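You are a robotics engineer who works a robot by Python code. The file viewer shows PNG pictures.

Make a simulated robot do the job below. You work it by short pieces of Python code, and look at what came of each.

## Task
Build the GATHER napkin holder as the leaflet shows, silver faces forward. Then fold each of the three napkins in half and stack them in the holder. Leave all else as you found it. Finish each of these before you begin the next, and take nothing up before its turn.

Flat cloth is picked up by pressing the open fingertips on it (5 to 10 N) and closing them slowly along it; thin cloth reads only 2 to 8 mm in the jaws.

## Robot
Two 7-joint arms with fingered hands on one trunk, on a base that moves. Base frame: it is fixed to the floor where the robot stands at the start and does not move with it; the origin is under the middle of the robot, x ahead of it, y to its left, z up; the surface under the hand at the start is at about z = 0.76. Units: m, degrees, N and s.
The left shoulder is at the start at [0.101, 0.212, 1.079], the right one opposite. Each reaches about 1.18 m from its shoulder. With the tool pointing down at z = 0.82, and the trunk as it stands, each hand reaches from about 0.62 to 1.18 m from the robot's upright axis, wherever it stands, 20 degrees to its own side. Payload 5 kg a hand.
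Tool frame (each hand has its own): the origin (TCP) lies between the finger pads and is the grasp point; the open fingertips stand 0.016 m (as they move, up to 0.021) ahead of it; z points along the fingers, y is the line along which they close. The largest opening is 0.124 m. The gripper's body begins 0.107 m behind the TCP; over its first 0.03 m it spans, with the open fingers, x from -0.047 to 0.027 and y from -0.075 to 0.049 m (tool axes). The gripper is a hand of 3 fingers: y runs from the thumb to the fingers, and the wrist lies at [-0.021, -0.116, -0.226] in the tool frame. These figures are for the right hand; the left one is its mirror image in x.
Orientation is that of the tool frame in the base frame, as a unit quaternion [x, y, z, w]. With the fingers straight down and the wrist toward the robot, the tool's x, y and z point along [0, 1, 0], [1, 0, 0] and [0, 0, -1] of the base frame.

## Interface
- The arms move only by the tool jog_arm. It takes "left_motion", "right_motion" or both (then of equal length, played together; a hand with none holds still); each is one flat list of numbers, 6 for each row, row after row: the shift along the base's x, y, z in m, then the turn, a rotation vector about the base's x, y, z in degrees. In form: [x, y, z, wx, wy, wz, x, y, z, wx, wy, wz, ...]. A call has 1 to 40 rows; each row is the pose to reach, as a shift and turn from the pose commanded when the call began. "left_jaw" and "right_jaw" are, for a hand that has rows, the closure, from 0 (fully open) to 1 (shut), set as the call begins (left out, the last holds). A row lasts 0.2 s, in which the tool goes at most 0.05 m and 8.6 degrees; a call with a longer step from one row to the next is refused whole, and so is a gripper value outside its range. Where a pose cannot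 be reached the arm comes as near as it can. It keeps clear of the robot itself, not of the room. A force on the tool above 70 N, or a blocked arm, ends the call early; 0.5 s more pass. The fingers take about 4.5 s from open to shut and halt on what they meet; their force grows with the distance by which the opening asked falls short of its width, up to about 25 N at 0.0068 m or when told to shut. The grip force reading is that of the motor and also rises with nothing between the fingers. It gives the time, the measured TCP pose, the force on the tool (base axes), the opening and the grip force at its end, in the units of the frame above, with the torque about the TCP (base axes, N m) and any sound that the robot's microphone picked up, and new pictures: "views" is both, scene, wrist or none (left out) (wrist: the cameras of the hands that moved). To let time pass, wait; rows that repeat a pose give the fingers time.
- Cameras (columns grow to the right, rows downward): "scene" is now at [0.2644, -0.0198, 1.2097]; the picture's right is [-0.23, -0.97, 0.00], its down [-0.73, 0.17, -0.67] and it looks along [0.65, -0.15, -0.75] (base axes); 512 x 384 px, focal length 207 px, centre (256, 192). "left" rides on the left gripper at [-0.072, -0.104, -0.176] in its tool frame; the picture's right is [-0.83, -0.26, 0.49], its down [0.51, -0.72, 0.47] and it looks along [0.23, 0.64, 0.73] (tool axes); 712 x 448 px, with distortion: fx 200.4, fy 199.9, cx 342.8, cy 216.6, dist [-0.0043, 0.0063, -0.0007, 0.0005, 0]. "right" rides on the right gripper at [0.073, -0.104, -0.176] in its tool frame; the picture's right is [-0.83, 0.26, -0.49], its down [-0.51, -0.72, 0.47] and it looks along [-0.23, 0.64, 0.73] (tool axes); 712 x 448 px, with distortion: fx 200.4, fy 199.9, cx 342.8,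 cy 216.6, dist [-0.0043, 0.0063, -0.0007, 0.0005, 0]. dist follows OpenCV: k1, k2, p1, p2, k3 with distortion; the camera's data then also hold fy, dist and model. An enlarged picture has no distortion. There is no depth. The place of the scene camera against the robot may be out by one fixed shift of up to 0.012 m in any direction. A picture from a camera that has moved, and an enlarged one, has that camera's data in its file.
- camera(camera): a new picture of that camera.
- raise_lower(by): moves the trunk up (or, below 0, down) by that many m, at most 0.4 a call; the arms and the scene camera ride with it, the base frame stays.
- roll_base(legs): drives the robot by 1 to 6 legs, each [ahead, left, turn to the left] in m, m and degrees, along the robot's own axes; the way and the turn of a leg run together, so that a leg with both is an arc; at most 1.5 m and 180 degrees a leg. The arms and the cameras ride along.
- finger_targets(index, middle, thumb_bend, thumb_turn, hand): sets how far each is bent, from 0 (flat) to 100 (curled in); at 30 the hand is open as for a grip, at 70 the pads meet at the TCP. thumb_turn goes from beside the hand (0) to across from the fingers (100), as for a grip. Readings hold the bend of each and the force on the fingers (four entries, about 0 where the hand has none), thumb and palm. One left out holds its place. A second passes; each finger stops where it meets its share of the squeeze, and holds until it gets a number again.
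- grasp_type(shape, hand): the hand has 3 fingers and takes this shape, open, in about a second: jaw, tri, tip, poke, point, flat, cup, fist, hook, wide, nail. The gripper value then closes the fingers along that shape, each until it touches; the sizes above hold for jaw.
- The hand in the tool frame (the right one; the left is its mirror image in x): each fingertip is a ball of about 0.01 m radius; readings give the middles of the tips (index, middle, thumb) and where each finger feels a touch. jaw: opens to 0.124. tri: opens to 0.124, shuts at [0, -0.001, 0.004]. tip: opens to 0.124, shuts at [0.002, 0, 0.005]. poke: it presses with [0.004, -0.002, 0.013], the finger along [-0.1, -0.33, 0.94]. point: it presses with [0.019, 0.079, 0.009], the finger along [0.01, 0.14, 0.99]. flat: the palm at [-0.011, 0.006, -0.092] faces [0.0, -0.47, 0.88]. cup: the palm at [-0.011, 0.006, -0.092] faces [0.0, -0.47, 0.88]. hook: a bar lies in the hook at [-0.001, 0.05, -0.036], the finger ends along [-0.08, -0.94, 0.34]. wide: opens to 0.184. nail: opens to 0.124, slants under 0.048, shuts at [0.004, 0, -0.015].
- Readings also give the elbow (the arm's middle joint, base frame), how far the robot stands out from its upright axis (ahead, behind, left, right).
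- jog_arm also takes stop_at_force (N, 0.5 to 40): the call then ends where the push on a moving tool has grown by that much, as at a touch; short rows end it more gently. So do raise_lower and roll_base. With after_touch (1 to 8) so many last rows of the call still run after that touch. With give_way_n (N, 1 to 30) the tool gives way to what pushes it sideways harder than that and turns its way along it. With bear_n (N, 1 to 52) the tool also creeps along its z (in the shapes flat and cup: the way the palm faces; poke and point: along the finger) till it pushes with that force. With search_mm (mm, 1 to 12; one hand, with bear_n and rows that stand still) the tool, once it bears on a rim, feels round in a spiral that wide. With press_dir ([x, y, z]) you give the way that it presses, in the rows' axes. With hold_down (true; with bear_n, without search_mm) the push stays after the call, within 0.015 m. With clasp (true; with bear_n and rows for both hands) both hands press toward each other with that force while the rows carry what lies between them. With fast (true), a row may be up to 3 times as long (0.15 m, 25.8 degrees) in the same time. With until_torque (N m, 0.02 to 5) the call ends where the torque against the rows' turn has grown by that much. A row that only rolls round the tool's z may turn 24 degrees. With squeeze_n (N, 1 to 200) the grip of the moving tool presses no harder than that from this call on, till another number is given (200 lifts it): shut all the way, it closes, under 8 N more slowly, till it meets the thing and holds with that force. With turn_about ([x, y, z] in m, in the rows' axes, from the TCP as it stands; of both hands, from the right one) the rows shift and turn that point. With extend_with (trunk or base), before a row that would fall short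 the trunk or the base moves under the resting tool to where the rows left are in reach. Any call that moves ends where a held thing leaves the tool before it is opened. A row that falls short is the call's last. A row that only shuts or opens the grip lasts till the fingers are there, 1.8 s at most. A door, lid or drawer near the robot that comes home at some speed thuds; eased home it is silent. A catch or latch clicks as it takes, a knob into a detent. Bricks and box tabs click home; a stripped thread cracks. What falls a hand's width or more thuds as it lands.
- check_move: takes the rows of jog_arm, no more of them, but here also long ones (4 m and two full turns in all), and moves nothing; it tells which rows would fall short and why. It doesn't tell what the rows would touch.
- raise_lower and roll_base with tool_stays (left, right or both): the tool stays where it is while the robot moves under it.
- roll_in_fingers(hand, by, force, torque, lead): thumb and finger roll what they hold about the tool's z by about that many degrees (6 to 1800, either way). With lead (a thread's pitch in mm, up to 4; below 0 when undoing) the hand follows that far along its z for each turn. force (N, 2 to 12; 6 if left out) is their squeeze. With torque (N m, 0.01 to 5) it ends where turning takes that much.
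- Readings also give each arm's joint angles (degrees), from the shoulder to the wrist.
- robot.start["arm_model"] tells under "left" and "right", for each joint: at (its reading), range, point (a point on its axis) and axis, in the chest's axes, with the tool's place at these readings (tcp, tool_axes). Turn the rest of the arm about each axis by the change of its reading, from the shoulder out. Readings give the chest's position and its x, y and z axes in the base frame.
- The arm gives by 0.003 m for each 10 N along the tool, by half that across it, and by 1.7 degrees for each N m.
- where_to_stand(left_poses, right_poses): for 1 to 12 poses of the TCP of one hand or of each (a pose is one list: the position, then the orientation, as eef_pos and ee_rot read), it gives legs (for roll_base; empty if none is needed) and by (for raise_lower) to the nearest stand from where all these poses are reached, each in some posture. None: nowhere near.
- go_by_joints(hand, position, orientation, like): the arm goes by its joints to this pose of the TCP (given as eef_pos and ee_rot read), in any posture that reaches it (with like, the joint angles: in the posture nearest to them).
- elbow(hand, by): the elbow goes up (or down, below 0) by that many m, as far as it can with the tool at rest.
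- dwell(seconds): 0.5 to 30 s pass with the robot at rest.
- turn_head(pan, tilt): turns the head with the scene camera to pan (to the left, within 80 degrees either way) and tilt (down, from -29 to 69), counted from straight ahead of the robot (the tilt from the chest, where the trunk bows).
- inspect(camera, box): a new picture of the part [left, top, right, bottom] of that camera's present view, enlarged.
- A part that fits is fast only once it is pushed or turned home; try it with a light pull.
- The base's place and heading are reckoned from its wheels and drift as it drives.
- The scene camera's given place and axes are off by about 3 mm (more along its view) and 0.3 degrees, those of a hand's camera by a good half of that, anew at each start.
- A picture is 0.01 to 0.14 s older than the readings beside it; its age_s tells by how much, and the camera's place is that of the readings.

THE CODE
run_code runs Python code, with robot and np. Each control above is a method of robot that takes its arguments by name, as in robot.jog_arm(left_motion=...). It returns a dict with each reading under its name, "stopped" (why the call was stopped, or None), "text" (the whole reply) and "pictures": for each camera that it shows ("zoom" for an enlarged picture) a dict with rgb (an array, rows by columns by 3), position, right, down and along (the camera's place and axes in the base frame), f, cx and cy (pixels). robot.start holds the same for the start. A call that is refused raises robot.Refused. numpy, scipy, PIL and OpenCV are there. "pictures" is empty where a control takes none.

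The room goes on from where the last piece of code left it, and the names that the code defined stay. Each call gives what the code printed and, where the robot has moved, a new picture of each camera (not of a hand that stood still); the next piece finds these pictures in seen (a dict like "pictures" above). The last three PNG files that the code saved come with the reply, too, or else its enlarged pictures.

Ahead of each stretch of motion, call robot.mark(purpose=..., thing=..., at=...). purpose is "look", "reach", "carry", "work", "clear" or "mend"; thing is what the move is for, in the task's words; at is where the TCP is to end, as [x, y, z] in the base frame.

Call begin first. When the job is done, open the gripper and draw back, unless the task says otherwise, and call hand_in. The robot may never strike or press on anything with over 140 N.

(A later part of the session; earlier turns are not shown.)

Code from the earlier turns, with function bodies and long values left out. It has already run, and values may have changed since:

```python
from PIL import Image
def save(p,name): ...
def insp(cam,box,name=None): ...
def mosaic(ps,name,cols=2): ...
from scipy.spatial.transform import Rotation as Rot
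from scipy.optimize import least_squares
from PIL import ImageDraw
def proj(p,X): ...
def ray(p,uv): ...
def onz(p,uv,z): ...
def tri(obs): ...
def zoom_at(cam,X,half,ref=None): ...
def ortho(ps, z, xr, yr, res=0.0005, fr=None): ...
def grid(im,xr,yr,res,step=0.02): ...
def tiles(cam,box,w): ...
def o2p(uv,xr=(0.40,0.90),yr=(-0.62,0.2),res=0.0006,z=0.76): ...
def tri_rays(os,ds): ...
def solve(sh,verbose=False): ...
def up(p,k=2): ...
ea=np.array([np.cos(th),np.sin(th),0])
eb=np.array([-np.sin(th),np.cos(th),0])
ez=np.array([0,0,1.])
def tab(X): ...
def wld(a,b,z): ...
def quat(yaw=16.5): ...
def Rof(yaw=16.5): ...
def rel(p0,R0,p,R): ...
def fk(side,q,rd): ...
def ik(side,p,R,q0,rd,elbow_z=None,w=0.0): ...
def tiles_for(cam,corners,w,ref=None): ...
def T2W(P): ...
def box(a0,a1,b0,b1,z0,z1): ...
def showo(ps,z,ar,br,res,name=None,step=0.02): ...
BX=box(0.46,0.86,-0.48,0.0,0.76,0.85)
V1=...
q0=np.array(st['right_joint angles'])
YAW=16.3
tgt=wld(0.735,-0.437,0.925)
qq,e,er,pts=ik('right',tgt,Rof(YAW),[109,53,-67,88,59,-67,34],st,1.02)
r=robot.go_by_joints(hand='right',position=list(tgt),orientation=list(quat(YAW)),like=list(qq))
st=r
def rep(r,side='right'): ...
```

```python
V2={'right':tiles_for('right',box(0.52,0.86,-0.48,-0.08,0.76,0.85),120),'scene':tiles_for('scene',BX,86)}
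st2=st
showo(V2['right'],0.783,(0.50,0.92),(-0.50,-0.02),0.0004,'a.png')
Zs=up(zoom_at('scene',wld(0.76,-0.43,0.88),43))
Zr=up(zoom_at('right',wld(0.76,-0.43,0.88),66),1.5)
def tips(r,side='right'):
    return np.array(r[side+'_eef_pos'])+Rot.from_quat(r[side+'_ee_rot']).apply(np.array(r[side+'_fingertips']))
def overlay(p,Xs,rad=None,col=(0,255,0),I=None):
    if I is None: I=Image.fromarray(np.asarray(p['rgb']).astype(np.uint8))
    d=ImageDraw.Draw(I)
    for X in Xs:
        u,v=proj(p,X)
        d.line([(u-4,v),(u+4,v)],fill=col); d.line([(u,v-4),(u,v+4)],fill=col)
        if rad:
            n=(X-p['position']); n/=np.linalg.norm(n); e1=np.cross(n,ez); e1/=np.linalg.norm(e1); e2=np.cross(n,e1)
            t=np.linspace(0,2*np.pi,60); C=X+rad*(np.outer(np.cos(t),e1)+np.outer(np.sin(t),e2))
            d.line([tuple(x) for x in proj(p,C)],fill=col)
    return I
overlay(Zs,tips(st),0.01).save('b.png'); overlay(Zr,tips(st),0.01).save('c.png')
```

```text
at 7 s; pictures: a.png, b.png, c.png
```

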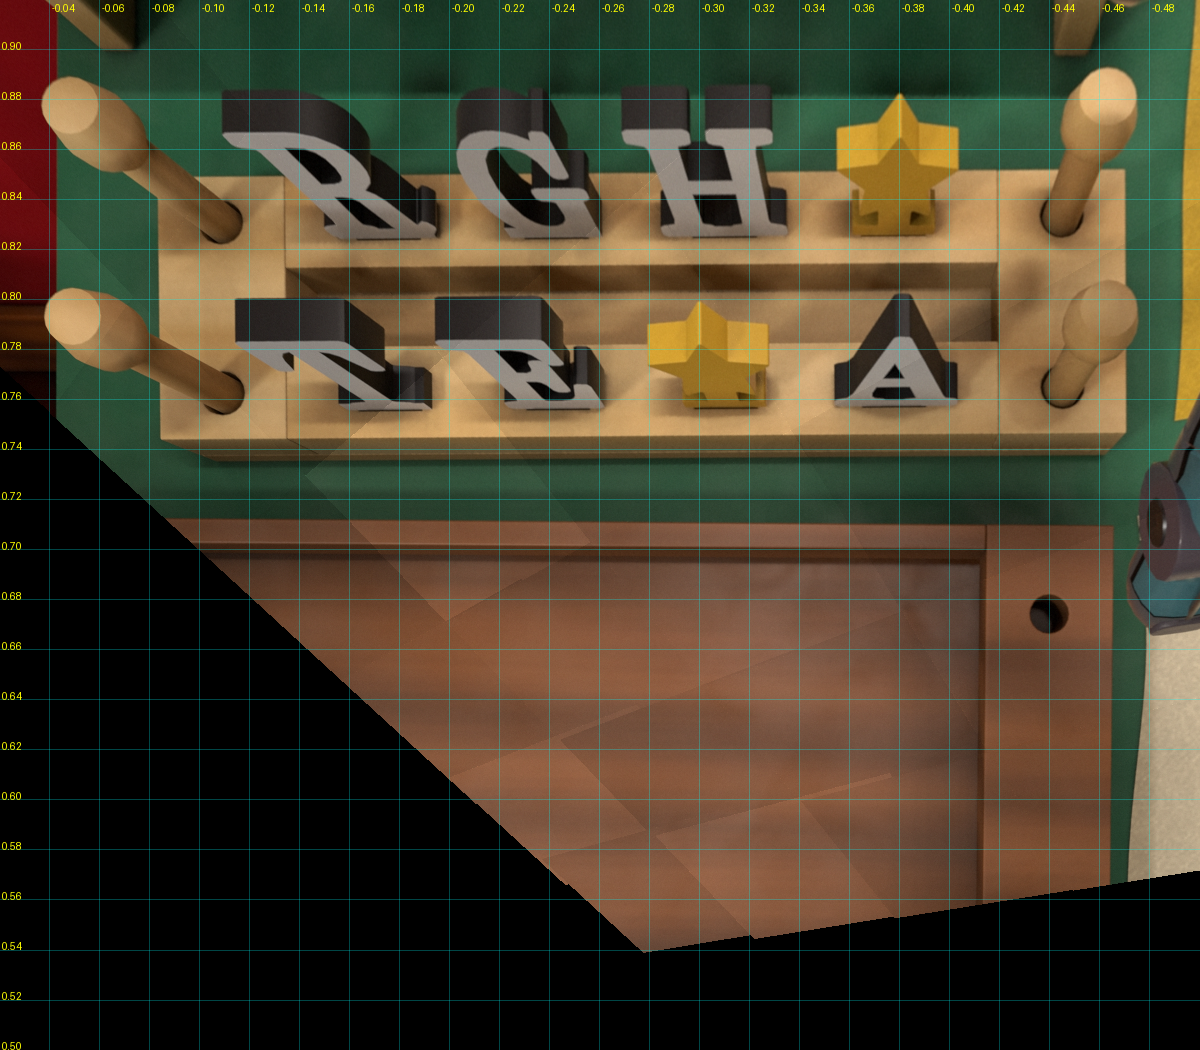

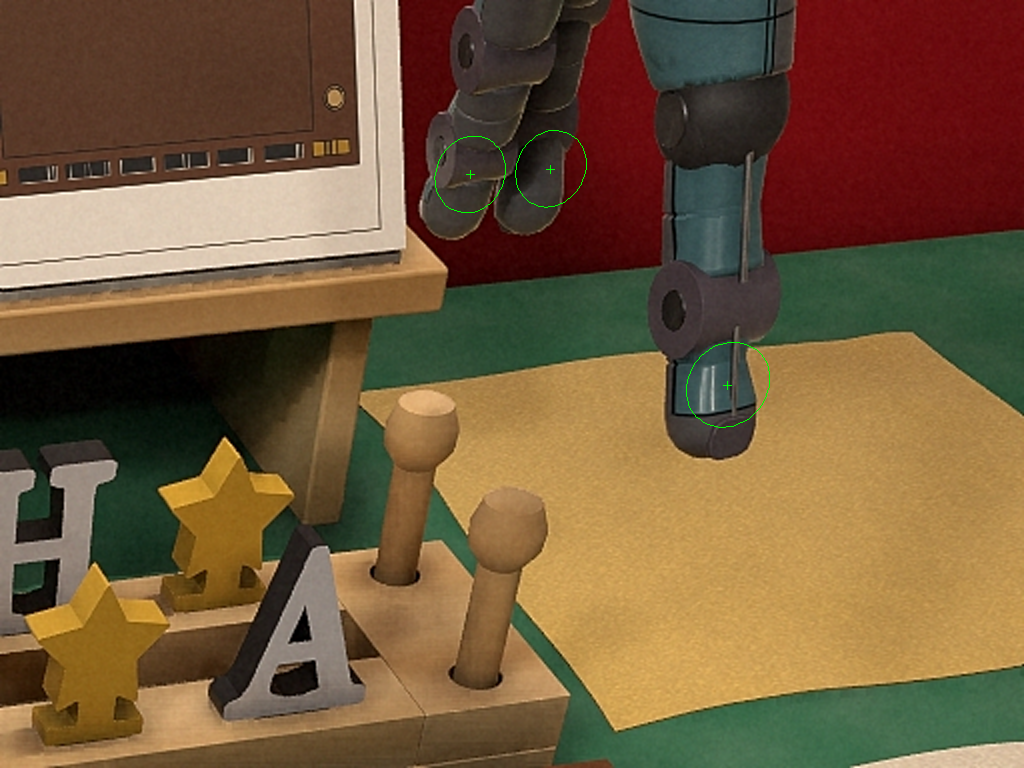

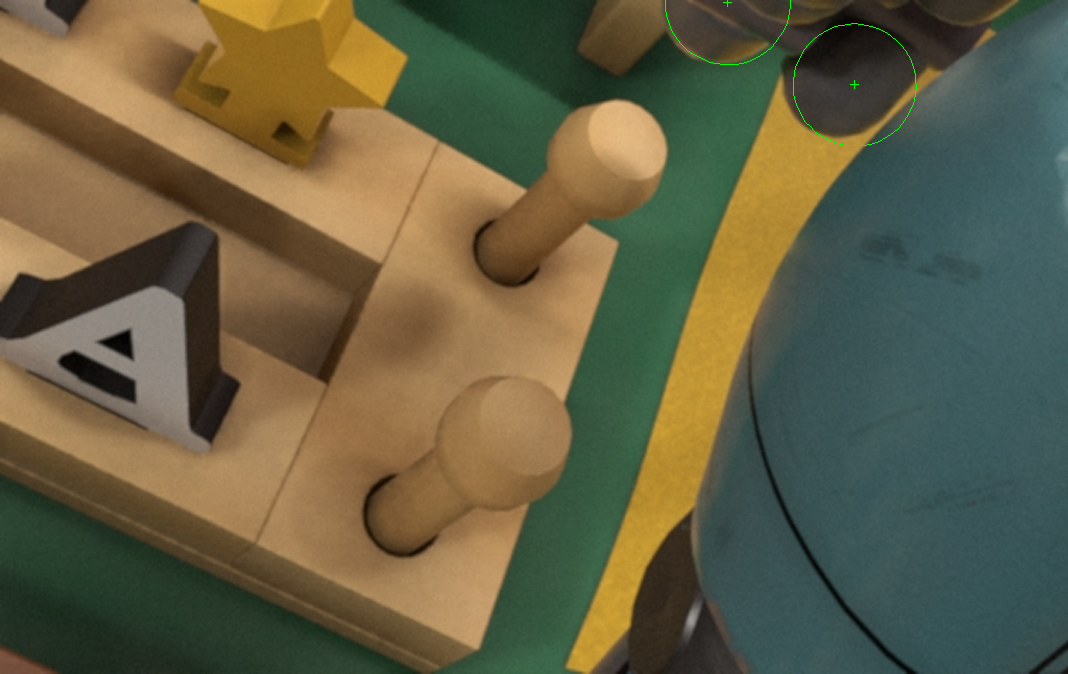

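```python
from scipy.ndimage import map_coordinates, gaussian_filter1d
ZT=0.788
def corr(p,x,piv=None):
    q=dict(p); R=Rot.from_rotvec(x[3:6])
    for k in ('right','down','along'): q[k]=R.apply(p[k])
    q['position']=(p['position'] if piv is None else piv+R.apply(p['position']-piv))+x[:3]
    return q
def sample(ps,P):
    out=np.full(P.shape[:-1]+(3,),np.nan); best=np.full(P.shape[0],-1.0)
    for p in ps:
        uv=proj(p,P); H,W=p['rgb'].shape[:2]
        mg=np.minimum(np.minimum(uv[...,0],W-uv[...,0]),np.minimum(uv[...,1],H-uv[...,1])).reshape(P.shape[0],-1).min(1)
        m=(mg>2)&(mg>best)
        if m.any():
            im=np.asarray(p['rgb'],float)
            out[m]=np.stack([map_coordinates(im[...,c],[uv[m][...,1]-0.5,uv[m][...,0]-0.5],order=1) for c in range(3)],-1); best[m]=mg[m]
    return out
def edges(ps,X,N,sg,w):
    Tn=np.cross(N,ez); s=np.arange(-w-0.001,w+0.00101,0.0001); t=np.linspace(-0.0008,0.0008,5)
    P=X[:,None,None,:]+s[None,:,None,None]*N[:,None,None,:]+t[None,None,:,None]*Tn[:,None,None,:]
    I=np.sqrt(sample(ps,P).mean(2)); ok=~np.isnan(I).any((1,2)); I=np.nan_to_num(I)
    G=gaussian_filter1d(I,2.5,axis=1,order=1); g=np.where(sg[:,None]==0,np.linalg.norm(G,axis=2),sg[:,None]*G.sum(2)/1.73)
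    g[:,:10]=0; g[:,-10:]=0; k=g.argmax(1); mx=g.max(1); ok&=(mx>0.12)&(k>10)&(k<len(s)-11)
    return X+s[k][:,None]*N, ok
def seg(p,q,n,sg,step=0.006):
    L=np.linalg.norm(np.subtract(q,p)); k=max(2,int(L/step))
    return [(p[0]+(q[0]-p[0])*t,p[1]+(q[1]-p[1])*t,n[0],n[1],sg) for t in (np.arange(k)+0.5)/k]
def circ(c,r,sg,k=20): return [(c[0]+r*np.cos(t),c[1]+r*np.sin(t),np.cos(t),np.sin(t),sg) for t in np.arange(k)*2*np.pi/k]
D=dict(ba=0.4945,bb=-0.2425,byaw=-0.35,h1=0.047,h2=0.182,hb=0.195,hr=0.0075,sp=0.0541,sw=0.01175,sd=0.00675,bw=0.22,back=0.217,inb=0.207,
       ra=0.7965,rb=-0.2785,ryaw=0.45,rw=0.19,rd=0.0515,rha=0.0335,rhb=0.165,rhr=0.0085)
def place(L,a,b,yaw):
    L=np.array(L); c,s=np.cos(np.radians(yaw)),np.sin(np.radians(yaw))
    A=a+c*L[:,0]-s*L[:,1]; B=b+s*L[:,0]+c*L[:,1]
    X=A[:,None]*ea+B[:,None]*eb+ZT*ez; N=(c*L[:,2]-s*L[:,3])[:,None]*ea+(s*L[:,2]+c*L[:,3])[:,None]*eb
    return X,N,L[:,4]
def model(D):
    L=[]
    for a in (D['h1'],D['h2']):
        for b in (-D['hb'],D['hb']): L+=circ((a,b),D['hr'],1)
    for i in range(8):
        b=(3.5-i)*D['sp']; w=D['sw']; d=D['sd']
        for sgn in (1,-1):
            L+=[(sgn*d,b+t*w,sgn,0,1) for t in (-0.7,-0.23,0.23,0.7)]+[(t*d,b+sgn*w,0,sgn,1) for t in (-0.5,0,0.5)]
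    L+=[(D['back'],t,1,0,0) for t in np.linspace(-0.21,0.21,40)]
    X1,N1,s1=place(L,D['ba'],D['bb'],D['byaw'])
    L=[(D['rd'],t,1,0,-1) for t in np.linspace(-0.185,0.185,50)]+[(-D['rd'],t,-1,0,-1) for t in np.linspace(-0.185,0.185,50)]
    for sgn in (1,-1):
        L+=[(t,sgn*D['rw'],0,sgn,0) for t in np.linspace(-0.047,0.047,20)]
        for a in (-D['rha'],D['rha']): L+=circ((a,sgn*D['rhb']),D['rhr'],1)
    X2,N2,s2=place(L,D['ra'],D['rb'],D['ryaw'])
    return np.r_[X1,X2],np.r_[N1,N2],np.r_[s1,s2]
def dirs(p,Xo):
    d=Xo-p['position']; return d/np.linalg.norm(d,axis=1)[:,None]
def resid(p0,x,dloc,X,N):
    o=p0['position']+x[:3]; d=Rot.from_rotvec(x[3:6]).apply(dloc)
    Y=o+d*((ZT-o[2])/d[:,2])[:,None]
    return ((Y-X)*N).sum(1)
def observe(ps,x,D,w):
    X,N,sg=model(D); cp=[corr(p,x) for p in ps]; Xo,ok=edges(cp,X,N,sg,w)
    return Rot.from_rotvec(x[3:6]).inv().apply(dirs(cp[0],Xo))[ok],ok
def register(ps,x0=None,ws=(0.005,0.003,0.0015,0.001),sp=0.004,sr=0.004,verbose=True,xp=None):
    x=np.zeros(6) if x0 is None else np.array(x0,float); X,N,sg=model(D); xp=x.copy() if xp is None else xp
    for w in ws:
        dl,ok=observe(ps,x,D,w)
        f=lambda x:np.r_[resid(ps[0],x,dl,X[ok],N[ok])/0.0003,(x-xp)[:3]/sp,(x-xp)[3:]/sr]
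        x=least_squares(f,x,loss='cauchy' if w<0.004 else 'soft_l1',x_scale=0.001).x
    r=resid(ps[0],x,dl,X[ok],N[ok])
    if verbose: print('n',ok.sum(),'med mm',round(np.median(abs(r))*1000,2),'shift',tab(x[:3]),'rot',np.degrees(tab(x[3:])).round(2))
    return x
views={'s1':V1['scene'],'s2':V2['scene'],'l1':V1['left'],'r1':V1['right'],'r2':V2['right']}
init={'s1':wld(0.003,-0.005,0.005),'s2':wld(0.003,-0.005,0.005),'l1':wld(0.005,-0.008,0.008),'r1':wld(0,0,0),'r2':wld(0,0,0)}
XV={k:register(v,np.r_[init[k],0,0,0]) for k,v in views.items()}
free=[k for k in D if k not in ('ba','bb','byaw','hb','bw','inb')]
names=list(views)
for it in range(3):
    obs={k:observe(views[k],XV[k],D,0.0012) for k in names}
    def f(v):
        DD=dict(D); DD.update({k:v[i]*(100 if 'yaw' in k else 1) for i,k in enumerate(free)}); X,N,sg=model(DD); out=[]
        for j,k in enumerate(names):
            x=v[len(free)+6*j:len(free)+6*j+6]; dl,ok=obs[k]
            out+=[resid(views[k][0],x,dl,X[ok],N[ok])/0.0003,x[:3]/0.01,x[3:]/0.007]
        return np.concatenate(out)
    v=least_squares(f,np.r_[[D[k]/(100 if 'yaw' in k else 1) for k in free],np.concatenate([XV[k] for k in names])],loss='cauchy',x_scale=0.001).x
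    D.update({k:v[i]*(100 if 'yaw' in k else 1) for i,k in enumerate(free)})
    for j,k in enumerate(names): XV[k]=v[len(free)+6*j:len(free)+6*j+6]
print({k:round(float(x),5) for k,x in D.items()})
for k in names: print(k,end=' '); XV[k]=register(views[k],XV[k],ws=(0.001,))
```

```text
n 385 med mm 0.16 shift [ 0.0038 -0.0016  0.0029] rot [-0.12 -0.11 -0.17]
n 379 med mm 0.19 shift [ 0.0038 -0.0016  0.0027] rot [-0.13 -0.12 -0.16]
n 163 med mm 0.1 shift [ 0.0048 -0.0018  0.0073] rot [-0.21 -0.52 -0.4 ]
n 351 med mm 0.21 shift [ 0.0029 -0.0045  0.0014] rot [ 0.42  0.41 -0.29]
n 216 med mm 0.1 shift [ 0.0033 -0.0016 -0.0002] rot [0.16 0.35 0.1 ]
{'ba': 0.4945, 'bb': -0.2425, 'byaw': -0.35, 'h1': 0.047, 'h2': 0.18192, 'hb': 0.195, 'hr': 0.00747, 'sp': 0.05401, 'sw': 0.0116, 'sd': 0.00655, 'bw': 0.22, 'back': 0.21662, 'inb': 0.207, 'ra': 0.79624, 'rb': -0.27814, 'ryaw': 0.50525, 'rw': 0.18999, 'rd': 0.05167, 'rha': 0.03348, 'rhb': 0.16502, 'rhr': 0.00845}
s1 n 383 med mm 0.1 shift [ 0.0039 -0.0019  0.003 ] rot [-0.11 -0.08 -0.13]
s2 n 381 med mm 0.1 shift [ 0.004  -0.0019  0.0031] rot [-0.13 -0.07 -0.13]
l1 n 162 med mm 0.1 shift [ 0.0037 -0.0036  0.0068] rot [-0.03 -0.65 -0.25]
r1 n 350 med mm 0.1 shift [ 0.0029 -0.0048  0.0009] rot [ 0.44  0.38 -0.23]
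r2 n 216 med mm 0.1 shift [ 0.0021 -0.0018 -0.0008] rot [0.21 0.16 0.17]
at 7 s; pictures: none, as the robot has not moved
```

```python
def CV(k): return [corr(p,XV[k]) for p in views[k]]
def rack(a,b,z=ZT):
    c,s=np.cos(np.radians(D['ryaw'])),np.sin(np.radians(D['ryaw'])); a=np.asarray(a,float); b=np.asarray(b,float)
    return (D['ra']+c*a-s*b)[...,None]*ea+(D['rb']+s*a+c*b)[...,None]*eb+np.asarray(z)[...,None]*ez
def basep(a,b,z=ZT):
    c,s=np.cos(np.radians(D['byaw'])),np.sin(np.radians(D['byaw'])); a=np.asarray(a,float); b=np.asarray(b,float)
    return (D['ba']+c*a-s*b)[...,None]*ea+(D['bb']+s*a+c*b)[...,None]*eb+np.asarray(z)[...,None]*ez
def front(ps,fr,a,br,zr,res,step=0.01):
    return grid(ortho(ps,a,zr,br,res,lambda P:fr(P[...,2],P[...,1],P[...,0]+ZT)),zr,br,res,step)
def top(ps,fr,z,ar,br,res,step=0.01):
    return grid(ortho(ps,z,ar,br,res,lambda P:fr(P[...,0],P[...,1],P[...,2]+ZT)),ar,br,res,step)
def stack(Is,name,horiz=False):
    A=[np.asarray(I) for I in Is]; h=max(a.shape[0] for a in A); w=max(a.shape[1] for a in A)
    A=[np.pad(a,((0,h-a.shape[0] if horiz else 0),(0,0 if horiz else w-a.shape[1]),(0,0))) for a in A]
    Image.fromarray(np.concatenate(A,1 if horiz else 0)).save(name)
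stack([front(CV(k),rack,-0.0335-0.006,(-0.19,0.19),(-0.005,0.075),0.00025) for k in ('s1','r1','r2')],'a.png')
stack([front(CV(k),rack,0.0335-0.006,(-0.19,0.19),(-0.005,0.075),0.00025) for k in ('s1','r1','r2')],'b.png')
stack([top(CV(k),rack,0.06,(-0.055,0.055),(-0.19,0.19),0.00025) for k in ('s1','r2')],'c.png')
```

```text
at 7 s; pictures: a.png, b.png, c.png
```

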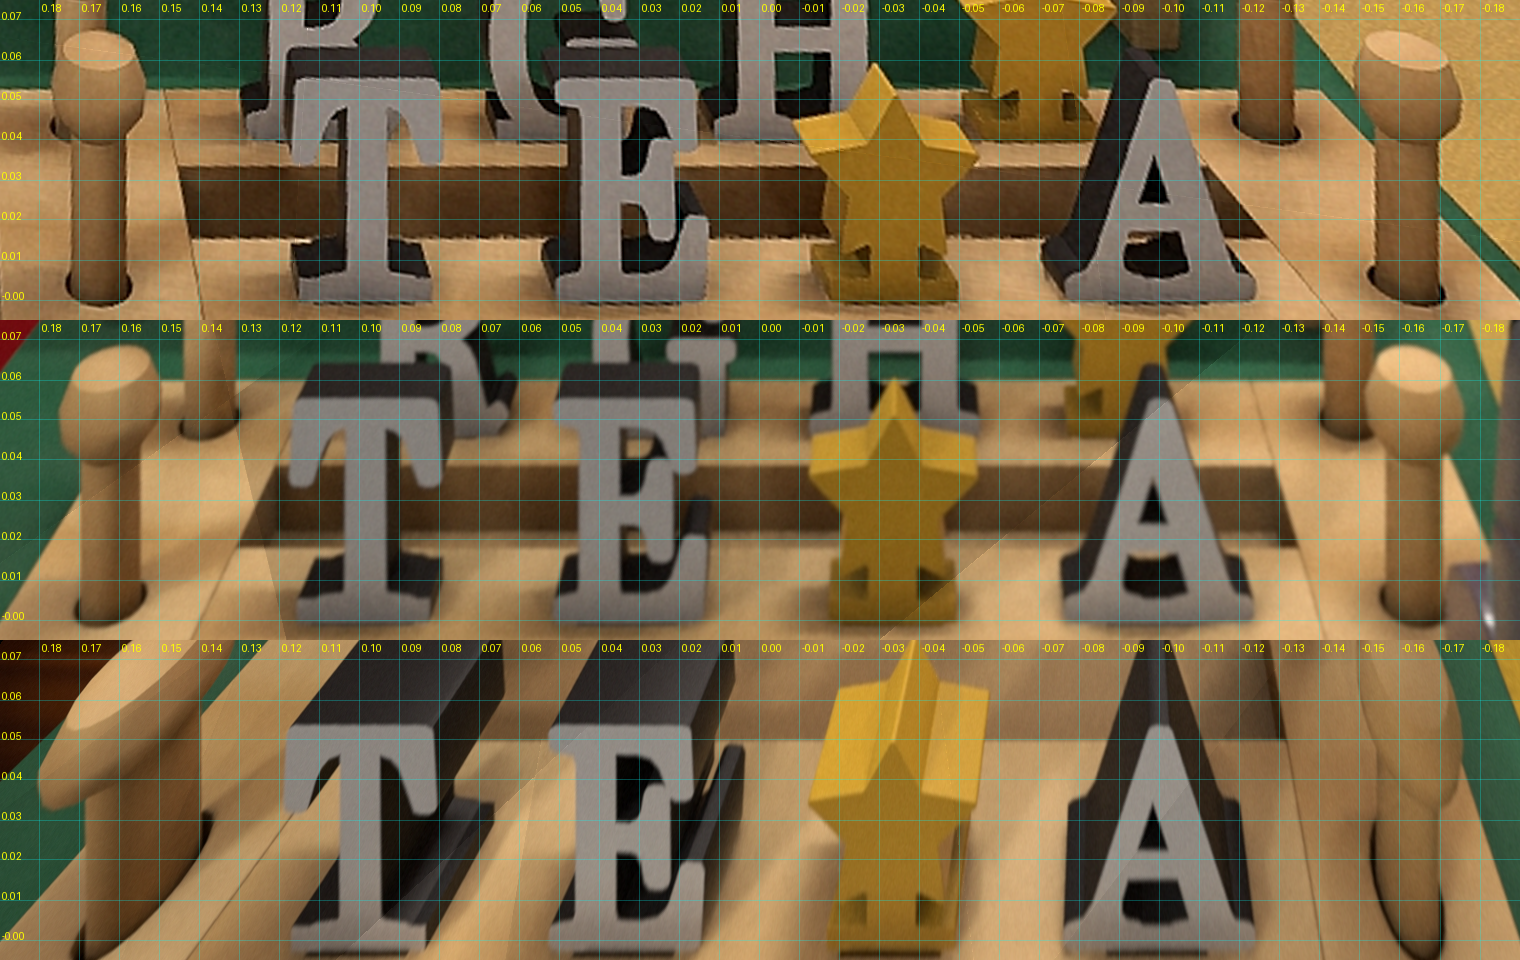

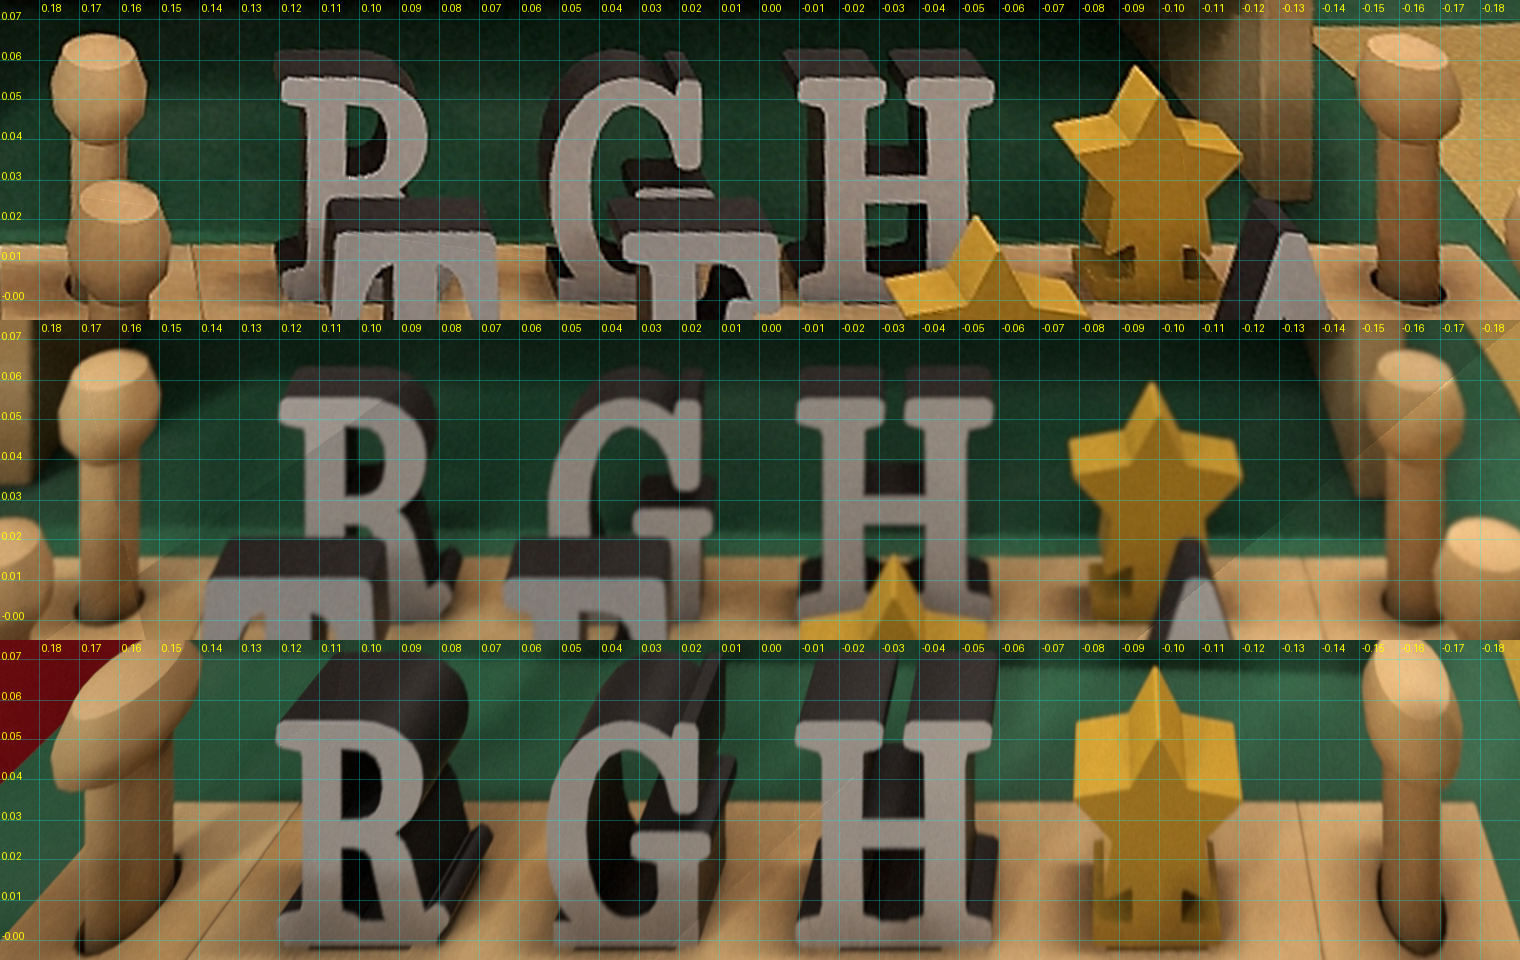

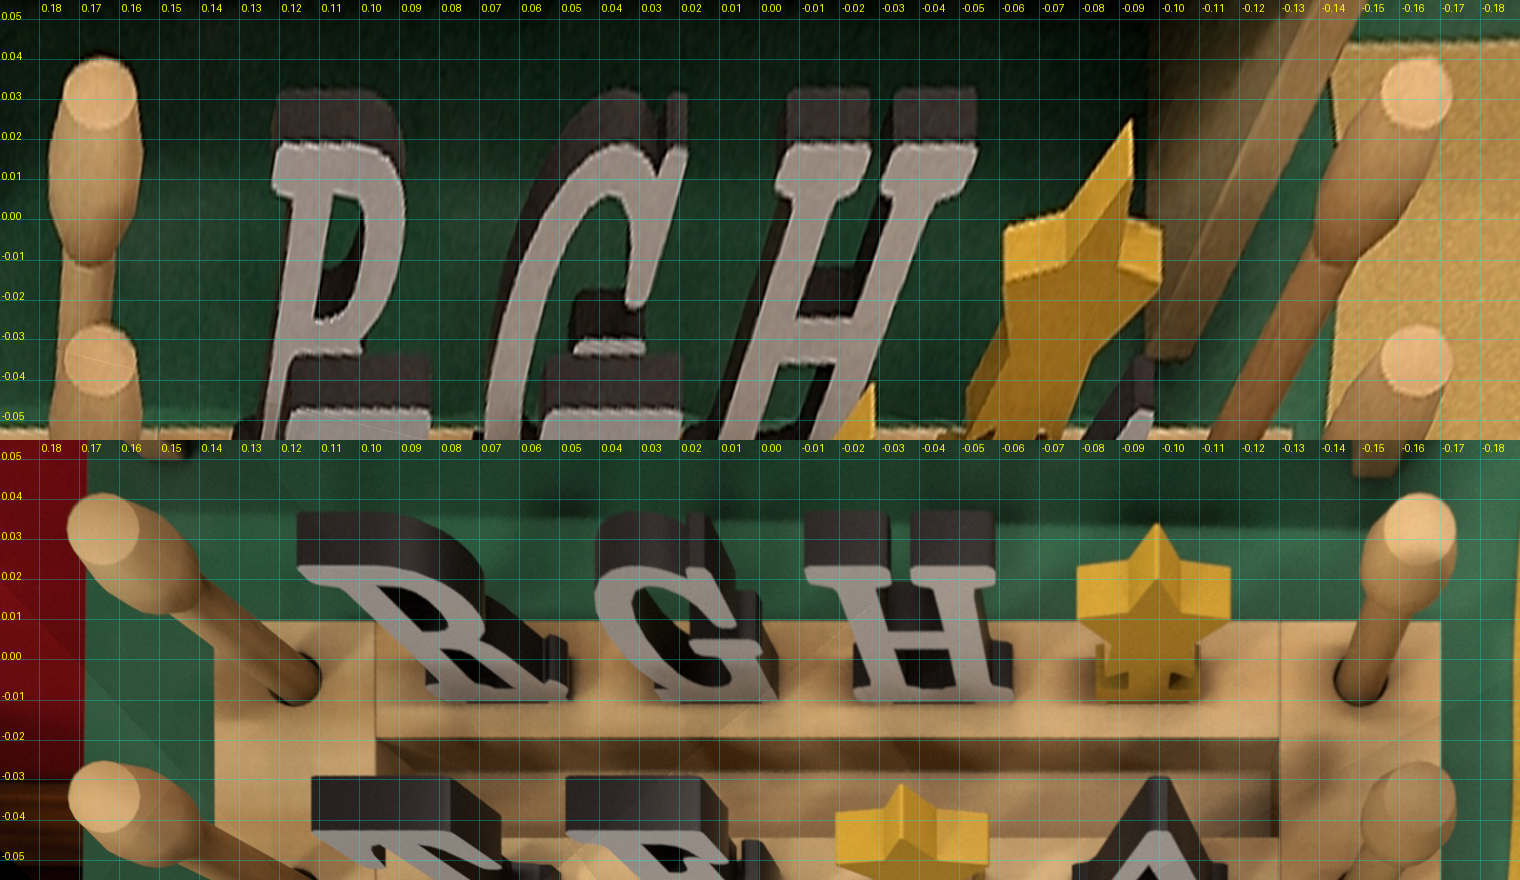

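```python
def told2true(X,x,cam0):
    return cam0+x[:3]+Rot.from_rotvec(x[3:6]).apply(np.asarray(X)-cam0)
cam0=V2['right'][0]['position']
tp=told2true(tips(st),XV['r2'],cam0)
print(tab(told2true(st['right_eef_pos'],XV['r2'],cam0))-tab(st['right_eef_pos']))
Zs=up(zoom_at('scene',tips(st).mean(0),30),1.5)
Z1=zoom_at('right',tips(st)[:2].mean(0),50); Z2=zoom_at('right',tips(st)[2],50)
overlay(corr(Zs,XV['s2']),tp,0.01).save('a.png')
stack([overlay(corr(z,XV['r2']),tp,0.01) for z in (Z1,Z2)],'b.png',True)
```

```text
[ 0.0019 -0.0008 -0.0013]
at 7 s; pictures: a.png, b.png
```

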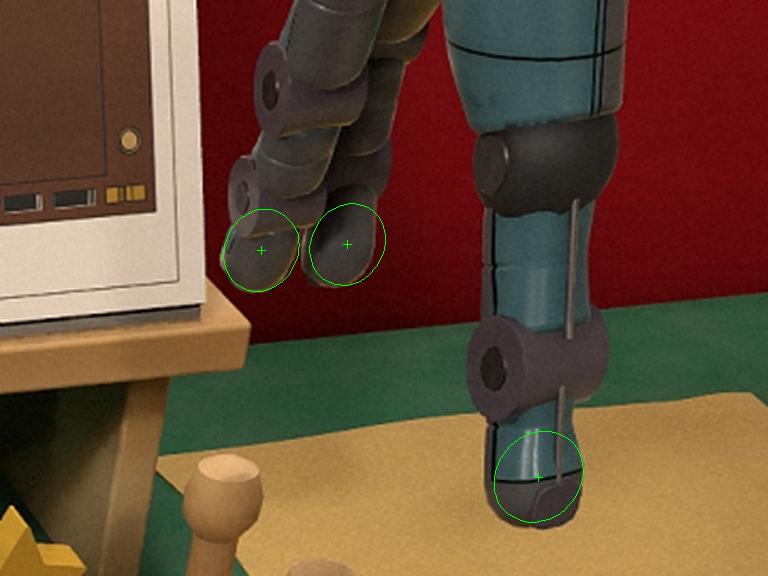

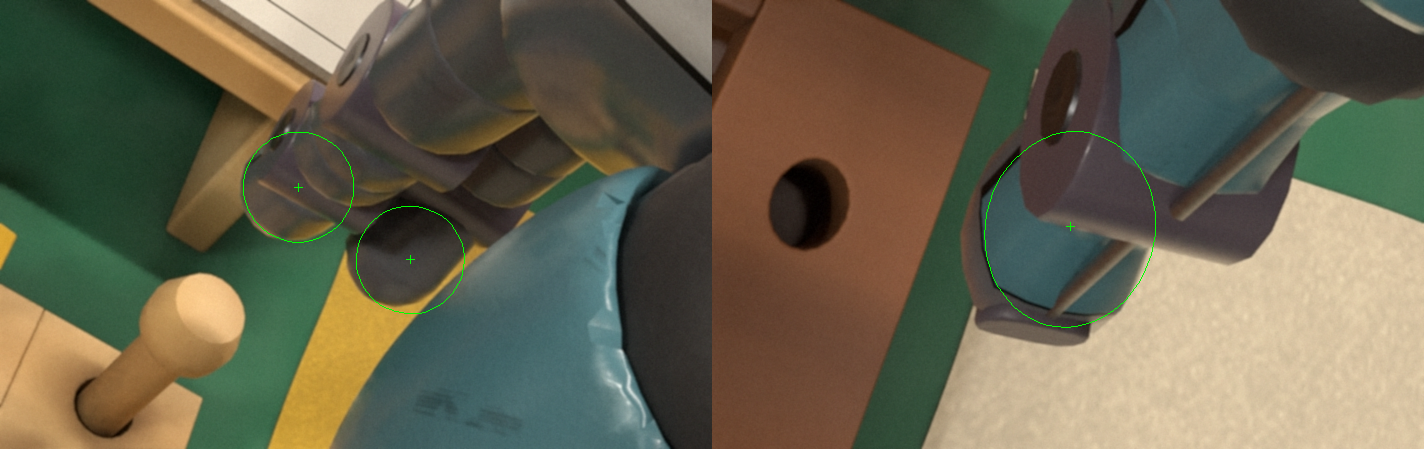

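```python
def pose(r=None,side='right'):
    r=r or st; return np.array(r[side+'_eef_pos']),Rot.from_quat(r[side+'_ee_rot'])
def smooth(pts,rad=0.03):
    pts=[np.asarray(p,float) for p in pts]; out=[pts[0]]
    for i in range(1,len(pts)-1):
        a,b,c=pts[i-1],pts[i],pts[i+1]; r_=rad[i-1] if hasattr(rad,'__len__') else rad
        la,lc=np.linalg.norm(a-b),np.linalg.norm(c-b)
        if la<1e-6 or lc<1e-6: continue
        s=b+(a-b)/la*min(r_,la*0.5); e=b+(c-b)/lc*min(r_,lc*0.5)
        out+=[(1-t)**2*s+2*t*(1-t)*b+t*t*e for t in np.linspace(0,1,12)]
    out.append(pts[-1]); return np.array(out)
def timing(n):
    t=np.arange(1,n+1)/n; return 0.35*t+0.65*(0.5-0.5*np.cos(np.pi*t))
def mkrows(p0,R0,wps,R1=None,n=None,v=0.028,rad=0.03,rspan=(0,1)):
    C=smooth([p0]+list(wps),rad); s=np.r_[0,np.cumsum(np.linalg.norm(np.diff(C,axis=0),axis=1))]
    rv=np.zeros(3) if R1 is None else np.degrees((R1*R0.inv()).as_rotvec())
    nmin=max(1,int(np.ceil(s[-1]/v)),int(np.ceil(np.linalg.norm(rv)/5.5/(rspan[1]-rspan[0]))))
    n=nmin if n is None else max(n,nmin); u=timing(n)
    P=np.stack([np.interp(u*s[-1],s,C[:,k]) for k in range(3)],1)
    ur=np.clip((u-rspan[0])/(rspan[1]-rspan[0]),0,1)
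    return np.c_[P-p0,ur[:,None]*rv]
def jog(rows,side='right',jaw=None,quiet=False,**kw):
    global st
    a={side+'_motion':[float(x) for x in np.asarray(rows,float).ravel()]}
    if jaw is not None: a[side+'_jaw']=float(jaw)
    st=robot.jog_arm(**a,**kw)
    if not quiet: rep(st,side)
    return st
def go(wps,R1=None,side='right',n=None,v=0.028,rad=0.03,rspan=(0,1),**kw):
    p0,R0=pose(st,side); return jog(mkrows(p0,R0,wps,R1,n,v,rad,rspan),side,**kw)
def cl(w): return 1-w/0.124
def mark(p,t,at): robot.mark(purpose=p,thing=t,at=[round(float(x),4) for x in at])
OFF=wld(0.0019,0.0002,-0.0013)   # true - told
RG=Rof(16.5)
g=rack(-0.0335,-0.165,ZT+0.049)-RG.apply([-0.003,0.0017,0.008])-OFF
print(tab(g))
mark('reach','post',g)
go([g+[0,0,0.045],g],RG,n=16,jaw=cl(0.040))
print(st['right_fingertips'],st['right_bend'])
```

```text
[ 0.7606 -0.4406  0.8463]
t 10.2 stop None | tcp [ 0.7606 -0.4405  0.8469] rot [ 0.   0.3 -0.2] | F [0. 0. 0.] w 0.0408 g 0.0 [0.0, 0.0, 0.1, 0.1, 0.0, 0.0]
    right joints allow a turn about the tool's z of [150.0, -110.0]
[[0.0074, 0.0289, 0.0047], [-0.0153, 0.031, 0.0052], [0.0006, -0.0309, 0.0027]] [57.0, 57.0, 57.0, 100.0]
at 10 s; pictures: scene, right
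```

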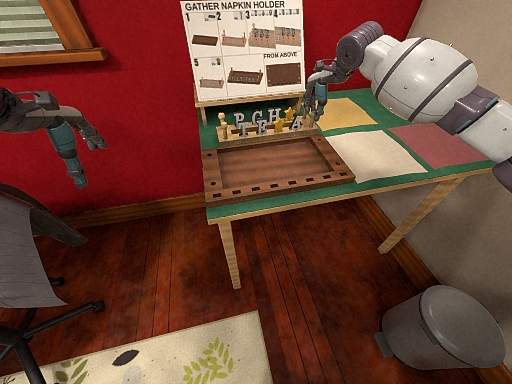

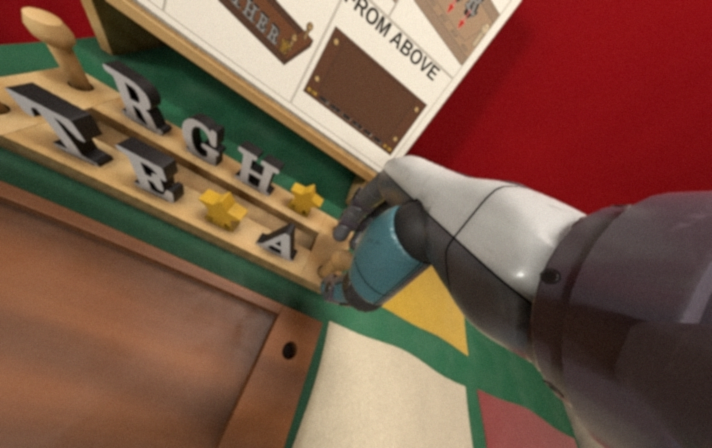

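```python
LOG=[]
def regnow(area=None,w=200,sceneToo=True,x0=None):
    global XR,XS,cam0,OFF,RERR,TR,TS
    ref=robot.camera(camera='right')['pictures']['right']; cam0=ref['position']
    TR=tiles_for('right',area or box(0.48,0.86,-0.47,-0.02,ZT,ZT),w,ref)
    XR=register(TR,XR if x0 is None else x0,ws=(0.004,0.002,0.001),sp=0.002,sr=0.003)
    p,R=pose(); OFF=told2true(p,XR,cam0)-p; RERR=Rot.from_rotvec(XR[3:])
    LOG.append((tab(p),tab(OFF),np.degrees(tab(XR[3:])))); print('true tcp',tab(p+OFF),'OFF',tab(OFF))
    if sceneToo:
        TS=tiles_for('scene',box(0.48,0.86,-0.47,-0.02,ZT,ZT),86); XS=register(TS,XS,ws=(0.002,0.001),sp=0.001,sr=0.001)
XR=XV['r2'].copy(); XS=XV['s2'].copy()
regnow()
def truetips(): return told2true(tips(st),XR,cam0)
def look(X,hs=22,hr=55):
    return corr(up(zoom_at('scene',X,hs),1.5),XS),corr(up(zoom_at('right',X,hr),1.25),XR)
kn=rack(-0.0335,-0.165,ZT+0.049)
p,R=pose(); print('knob in tool',(RERR*R).inv().apply(kn-p-OFF).round(4))
zs,zr=look(kn-[0,0,0.015])
stack([overlay(z,[kn],0.01175,(255,0,0),overlay(z,truetips(),0.01)) for z in (zs,zr)],'a.png',True)
```

```text
n 168 med mm 0.09 shift [ 0.0023 -0.0016 -0.0007] rot [0.26 0.18 0.15]
true tcp [ 0.7625 -0.441   0.8455] OFF [ 0.0019 -0.0006 -0.0014]
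n 378 med mm 0.1 shift [ 0.004  -0.0018  0.0031] rot [-0.13 -0.07 -0.13]
knob in tool [-0.0024  0.0017  0.0085]
at 10 s; pictures: a.png
```

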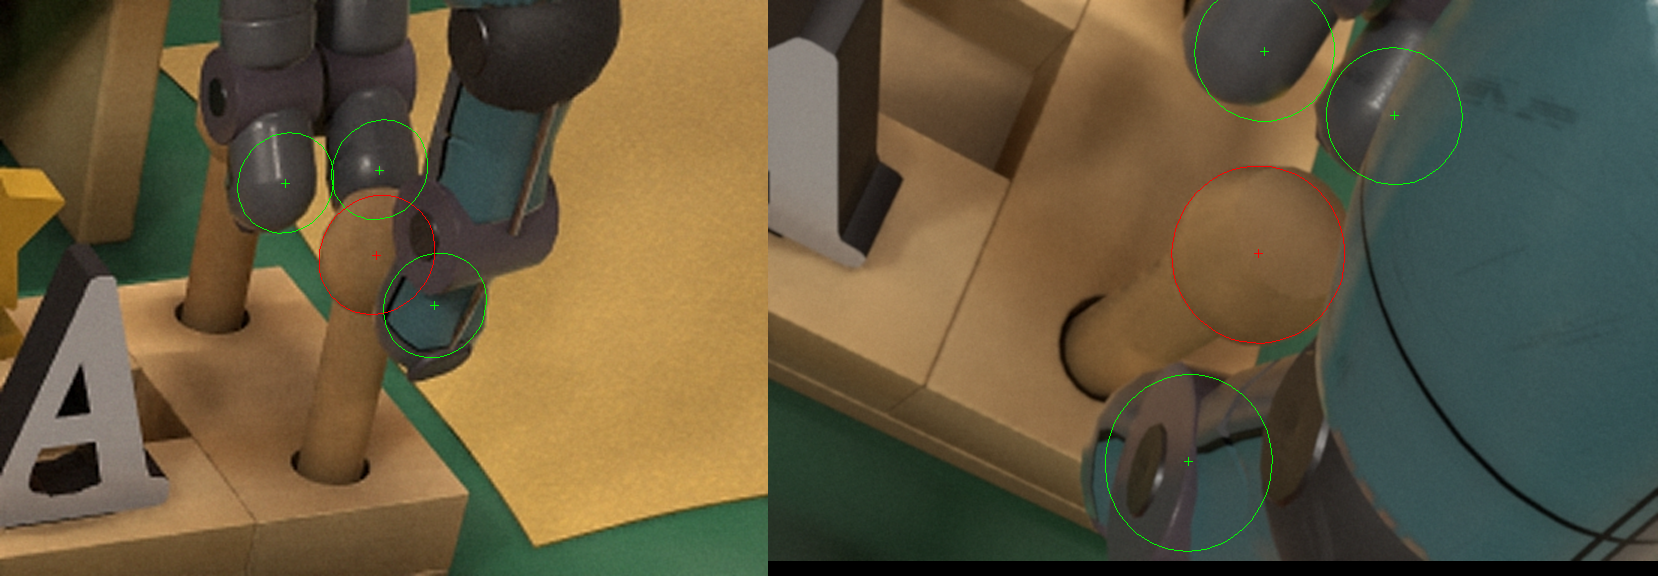

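```python
rows=[[0,0,-0.002,0,0,0],[0,0,-0.004,0,0,0]]+[[0,0,-0.004,0,0,0]]*5
jog(rows,jaw=1.0,squeeze_n=20)
print(st['right_fingertips'],st['right_bend']); print([ (k,v) for k,v in st.items() if 'touch' in k])
regnow(sceneToo=False)
zs,zr=look(kn-[0,0,0.015])
stack([overlay(z,[kn],0.01175,(255,0,0),overlay(z,truetips(),0.01)) for z in (zs,zr)],'a.png',True)
```

```text
t 12.1 stop None | tcp [ 0.761  -0.4405  0.8423] rot [ 0.   0.3 -0.2] | F [ 0.4 -0.3  0. ] w 0.014 g 14.0 [6.6, 7.0, 0.1, 0.1, 11.1, 0.0]
    right joints allow a turn about the tool's z of [150.0, -110.0]
[[0.0079, 0.0141, 0.0042], [-0.0161, 0.0164, 0.0052], [0.0005, -0.0182, 0.0025]] [68.0, 66.0, 65.0, 100.0]
[('right_touch', [[0.0029, 0.0093, 0.004], [-0.0114, 0.0097, 0.005], [-0.0019, -0.0102, 0.0031]])]
n 159 med mm 0.09 shift [ 0.0022 -0.0018 -0.0007] rot [0.24 0.17 0.16]
true tcp [ 0.7629 -0.4412  0.841 ] OFF [ 0.0019 -0.0007 -0.0013]
at 12 s; pictures: scene, right, a.png
```

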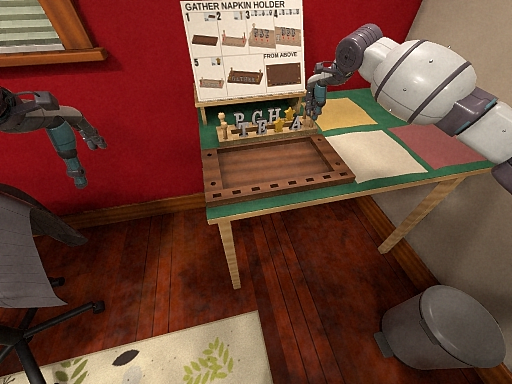

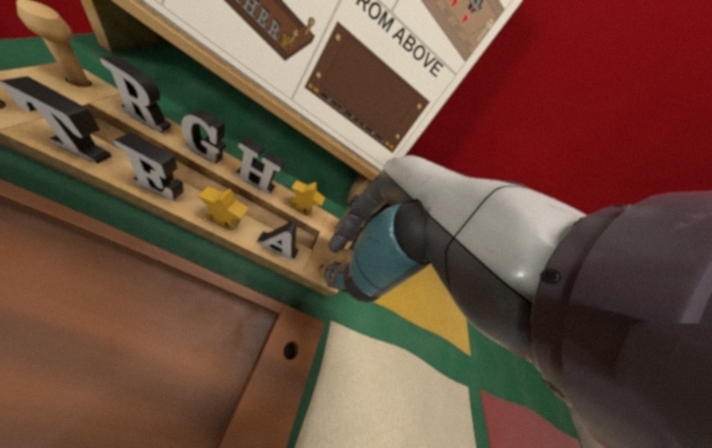

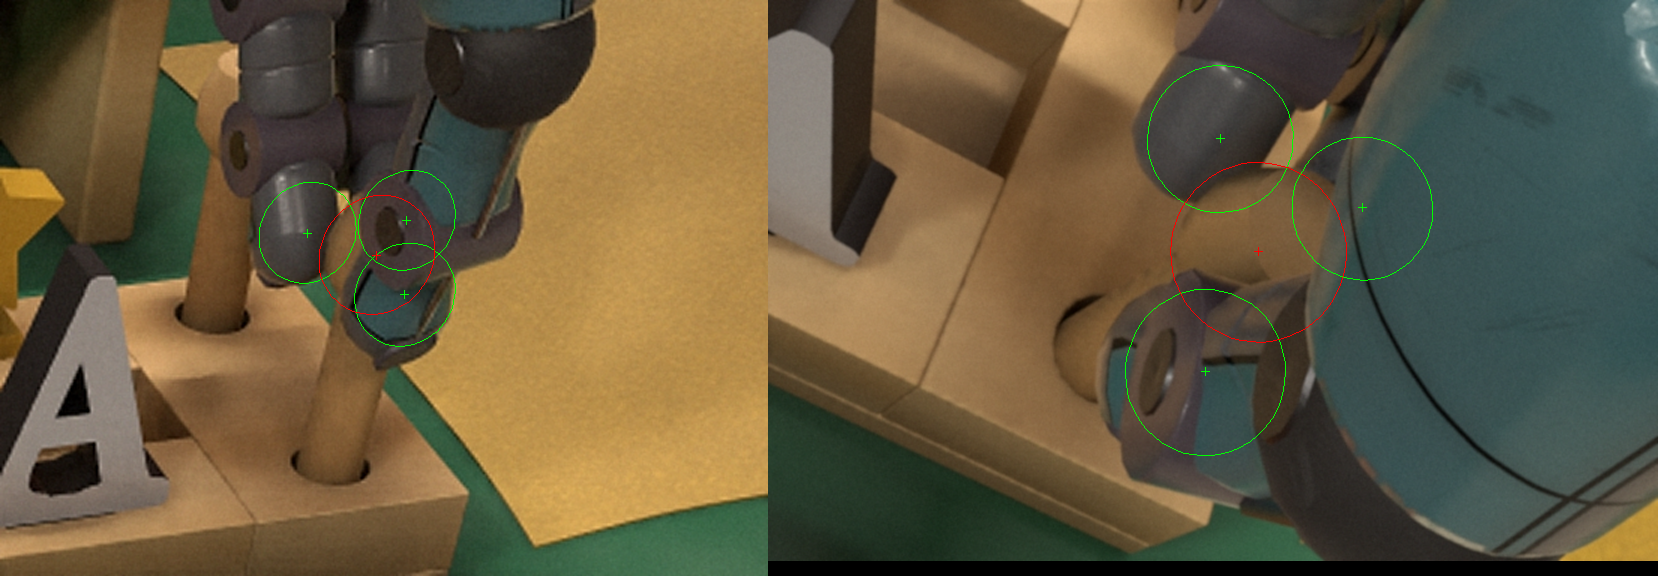

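```python
p,R=pose(); pg=p+OFF; held=rack(-0.0335,-0.165)-pg   # rack-top point on the post axis, from the tcp
print(tab(held))
H=basep(D['h1'],-D['hb'])
t=H-held-OFF+[0,0,0.033]
mark('carry','post',t-[0,0,0.033])
go([p+[0,0,0.05],t+[0,0,0.017],t],rad=[0.022,0.017],v=0.022)
regnow(area=box(0.48,0.72,-0.47,-0.15,ZT,ZT))
print(st['right_fingertips'],st['right_touch'])
zs,zr=look(H+[0,0,0.025])
p,R=pose(); ax=[p+OFF+held+[0,0,dz] for dz in (-0.02,0,0.02)]
stack([overlay(z,ax,None,(255,0,0),overlay(z,[H])) for z in (zs,zr)],'a.png',True)
```

```text
[ 0.0013 -0.0022 -0.053 ]
t 15.1 stop None | tcp [ 0.5369 -0.4346  0.8757] rot [ 0.   0.2 -0.2] | F [ 0.1  0.1 -0.2] w 0.013 g 15.9 [6.5, 9.1, 0.0, 0.0, 13.2, 0.0]
    right joints allow a turn about the tool's z of [130.0, -210.0]
n 232 med mm 0.2 shift [ 0.0027 -0.0021  0.0002] rot [0.26 0.33 0.09]
true tcp [ 0.5387 -0.4357  0.875 ] OFF [ 0.0018 -0.0011 -0.0007]
n 396 med mm 0.09 shift [ 0.0039 -0.0019  0.0031] rot [-0.11 -0.07 -0.12]
[[0.0086, 0.0115, 0.0038], [-0.0153, 0.0151, 0.005], [0.0005, -0.0182, 0.0025]] [[0.0035, 0.0078, 0.0048], [-0.0123, 0.0094, 0.0039], [-0.0016, -0.0114, 0.0023]]
at 15 s; pictures: scene, right, a.png
```

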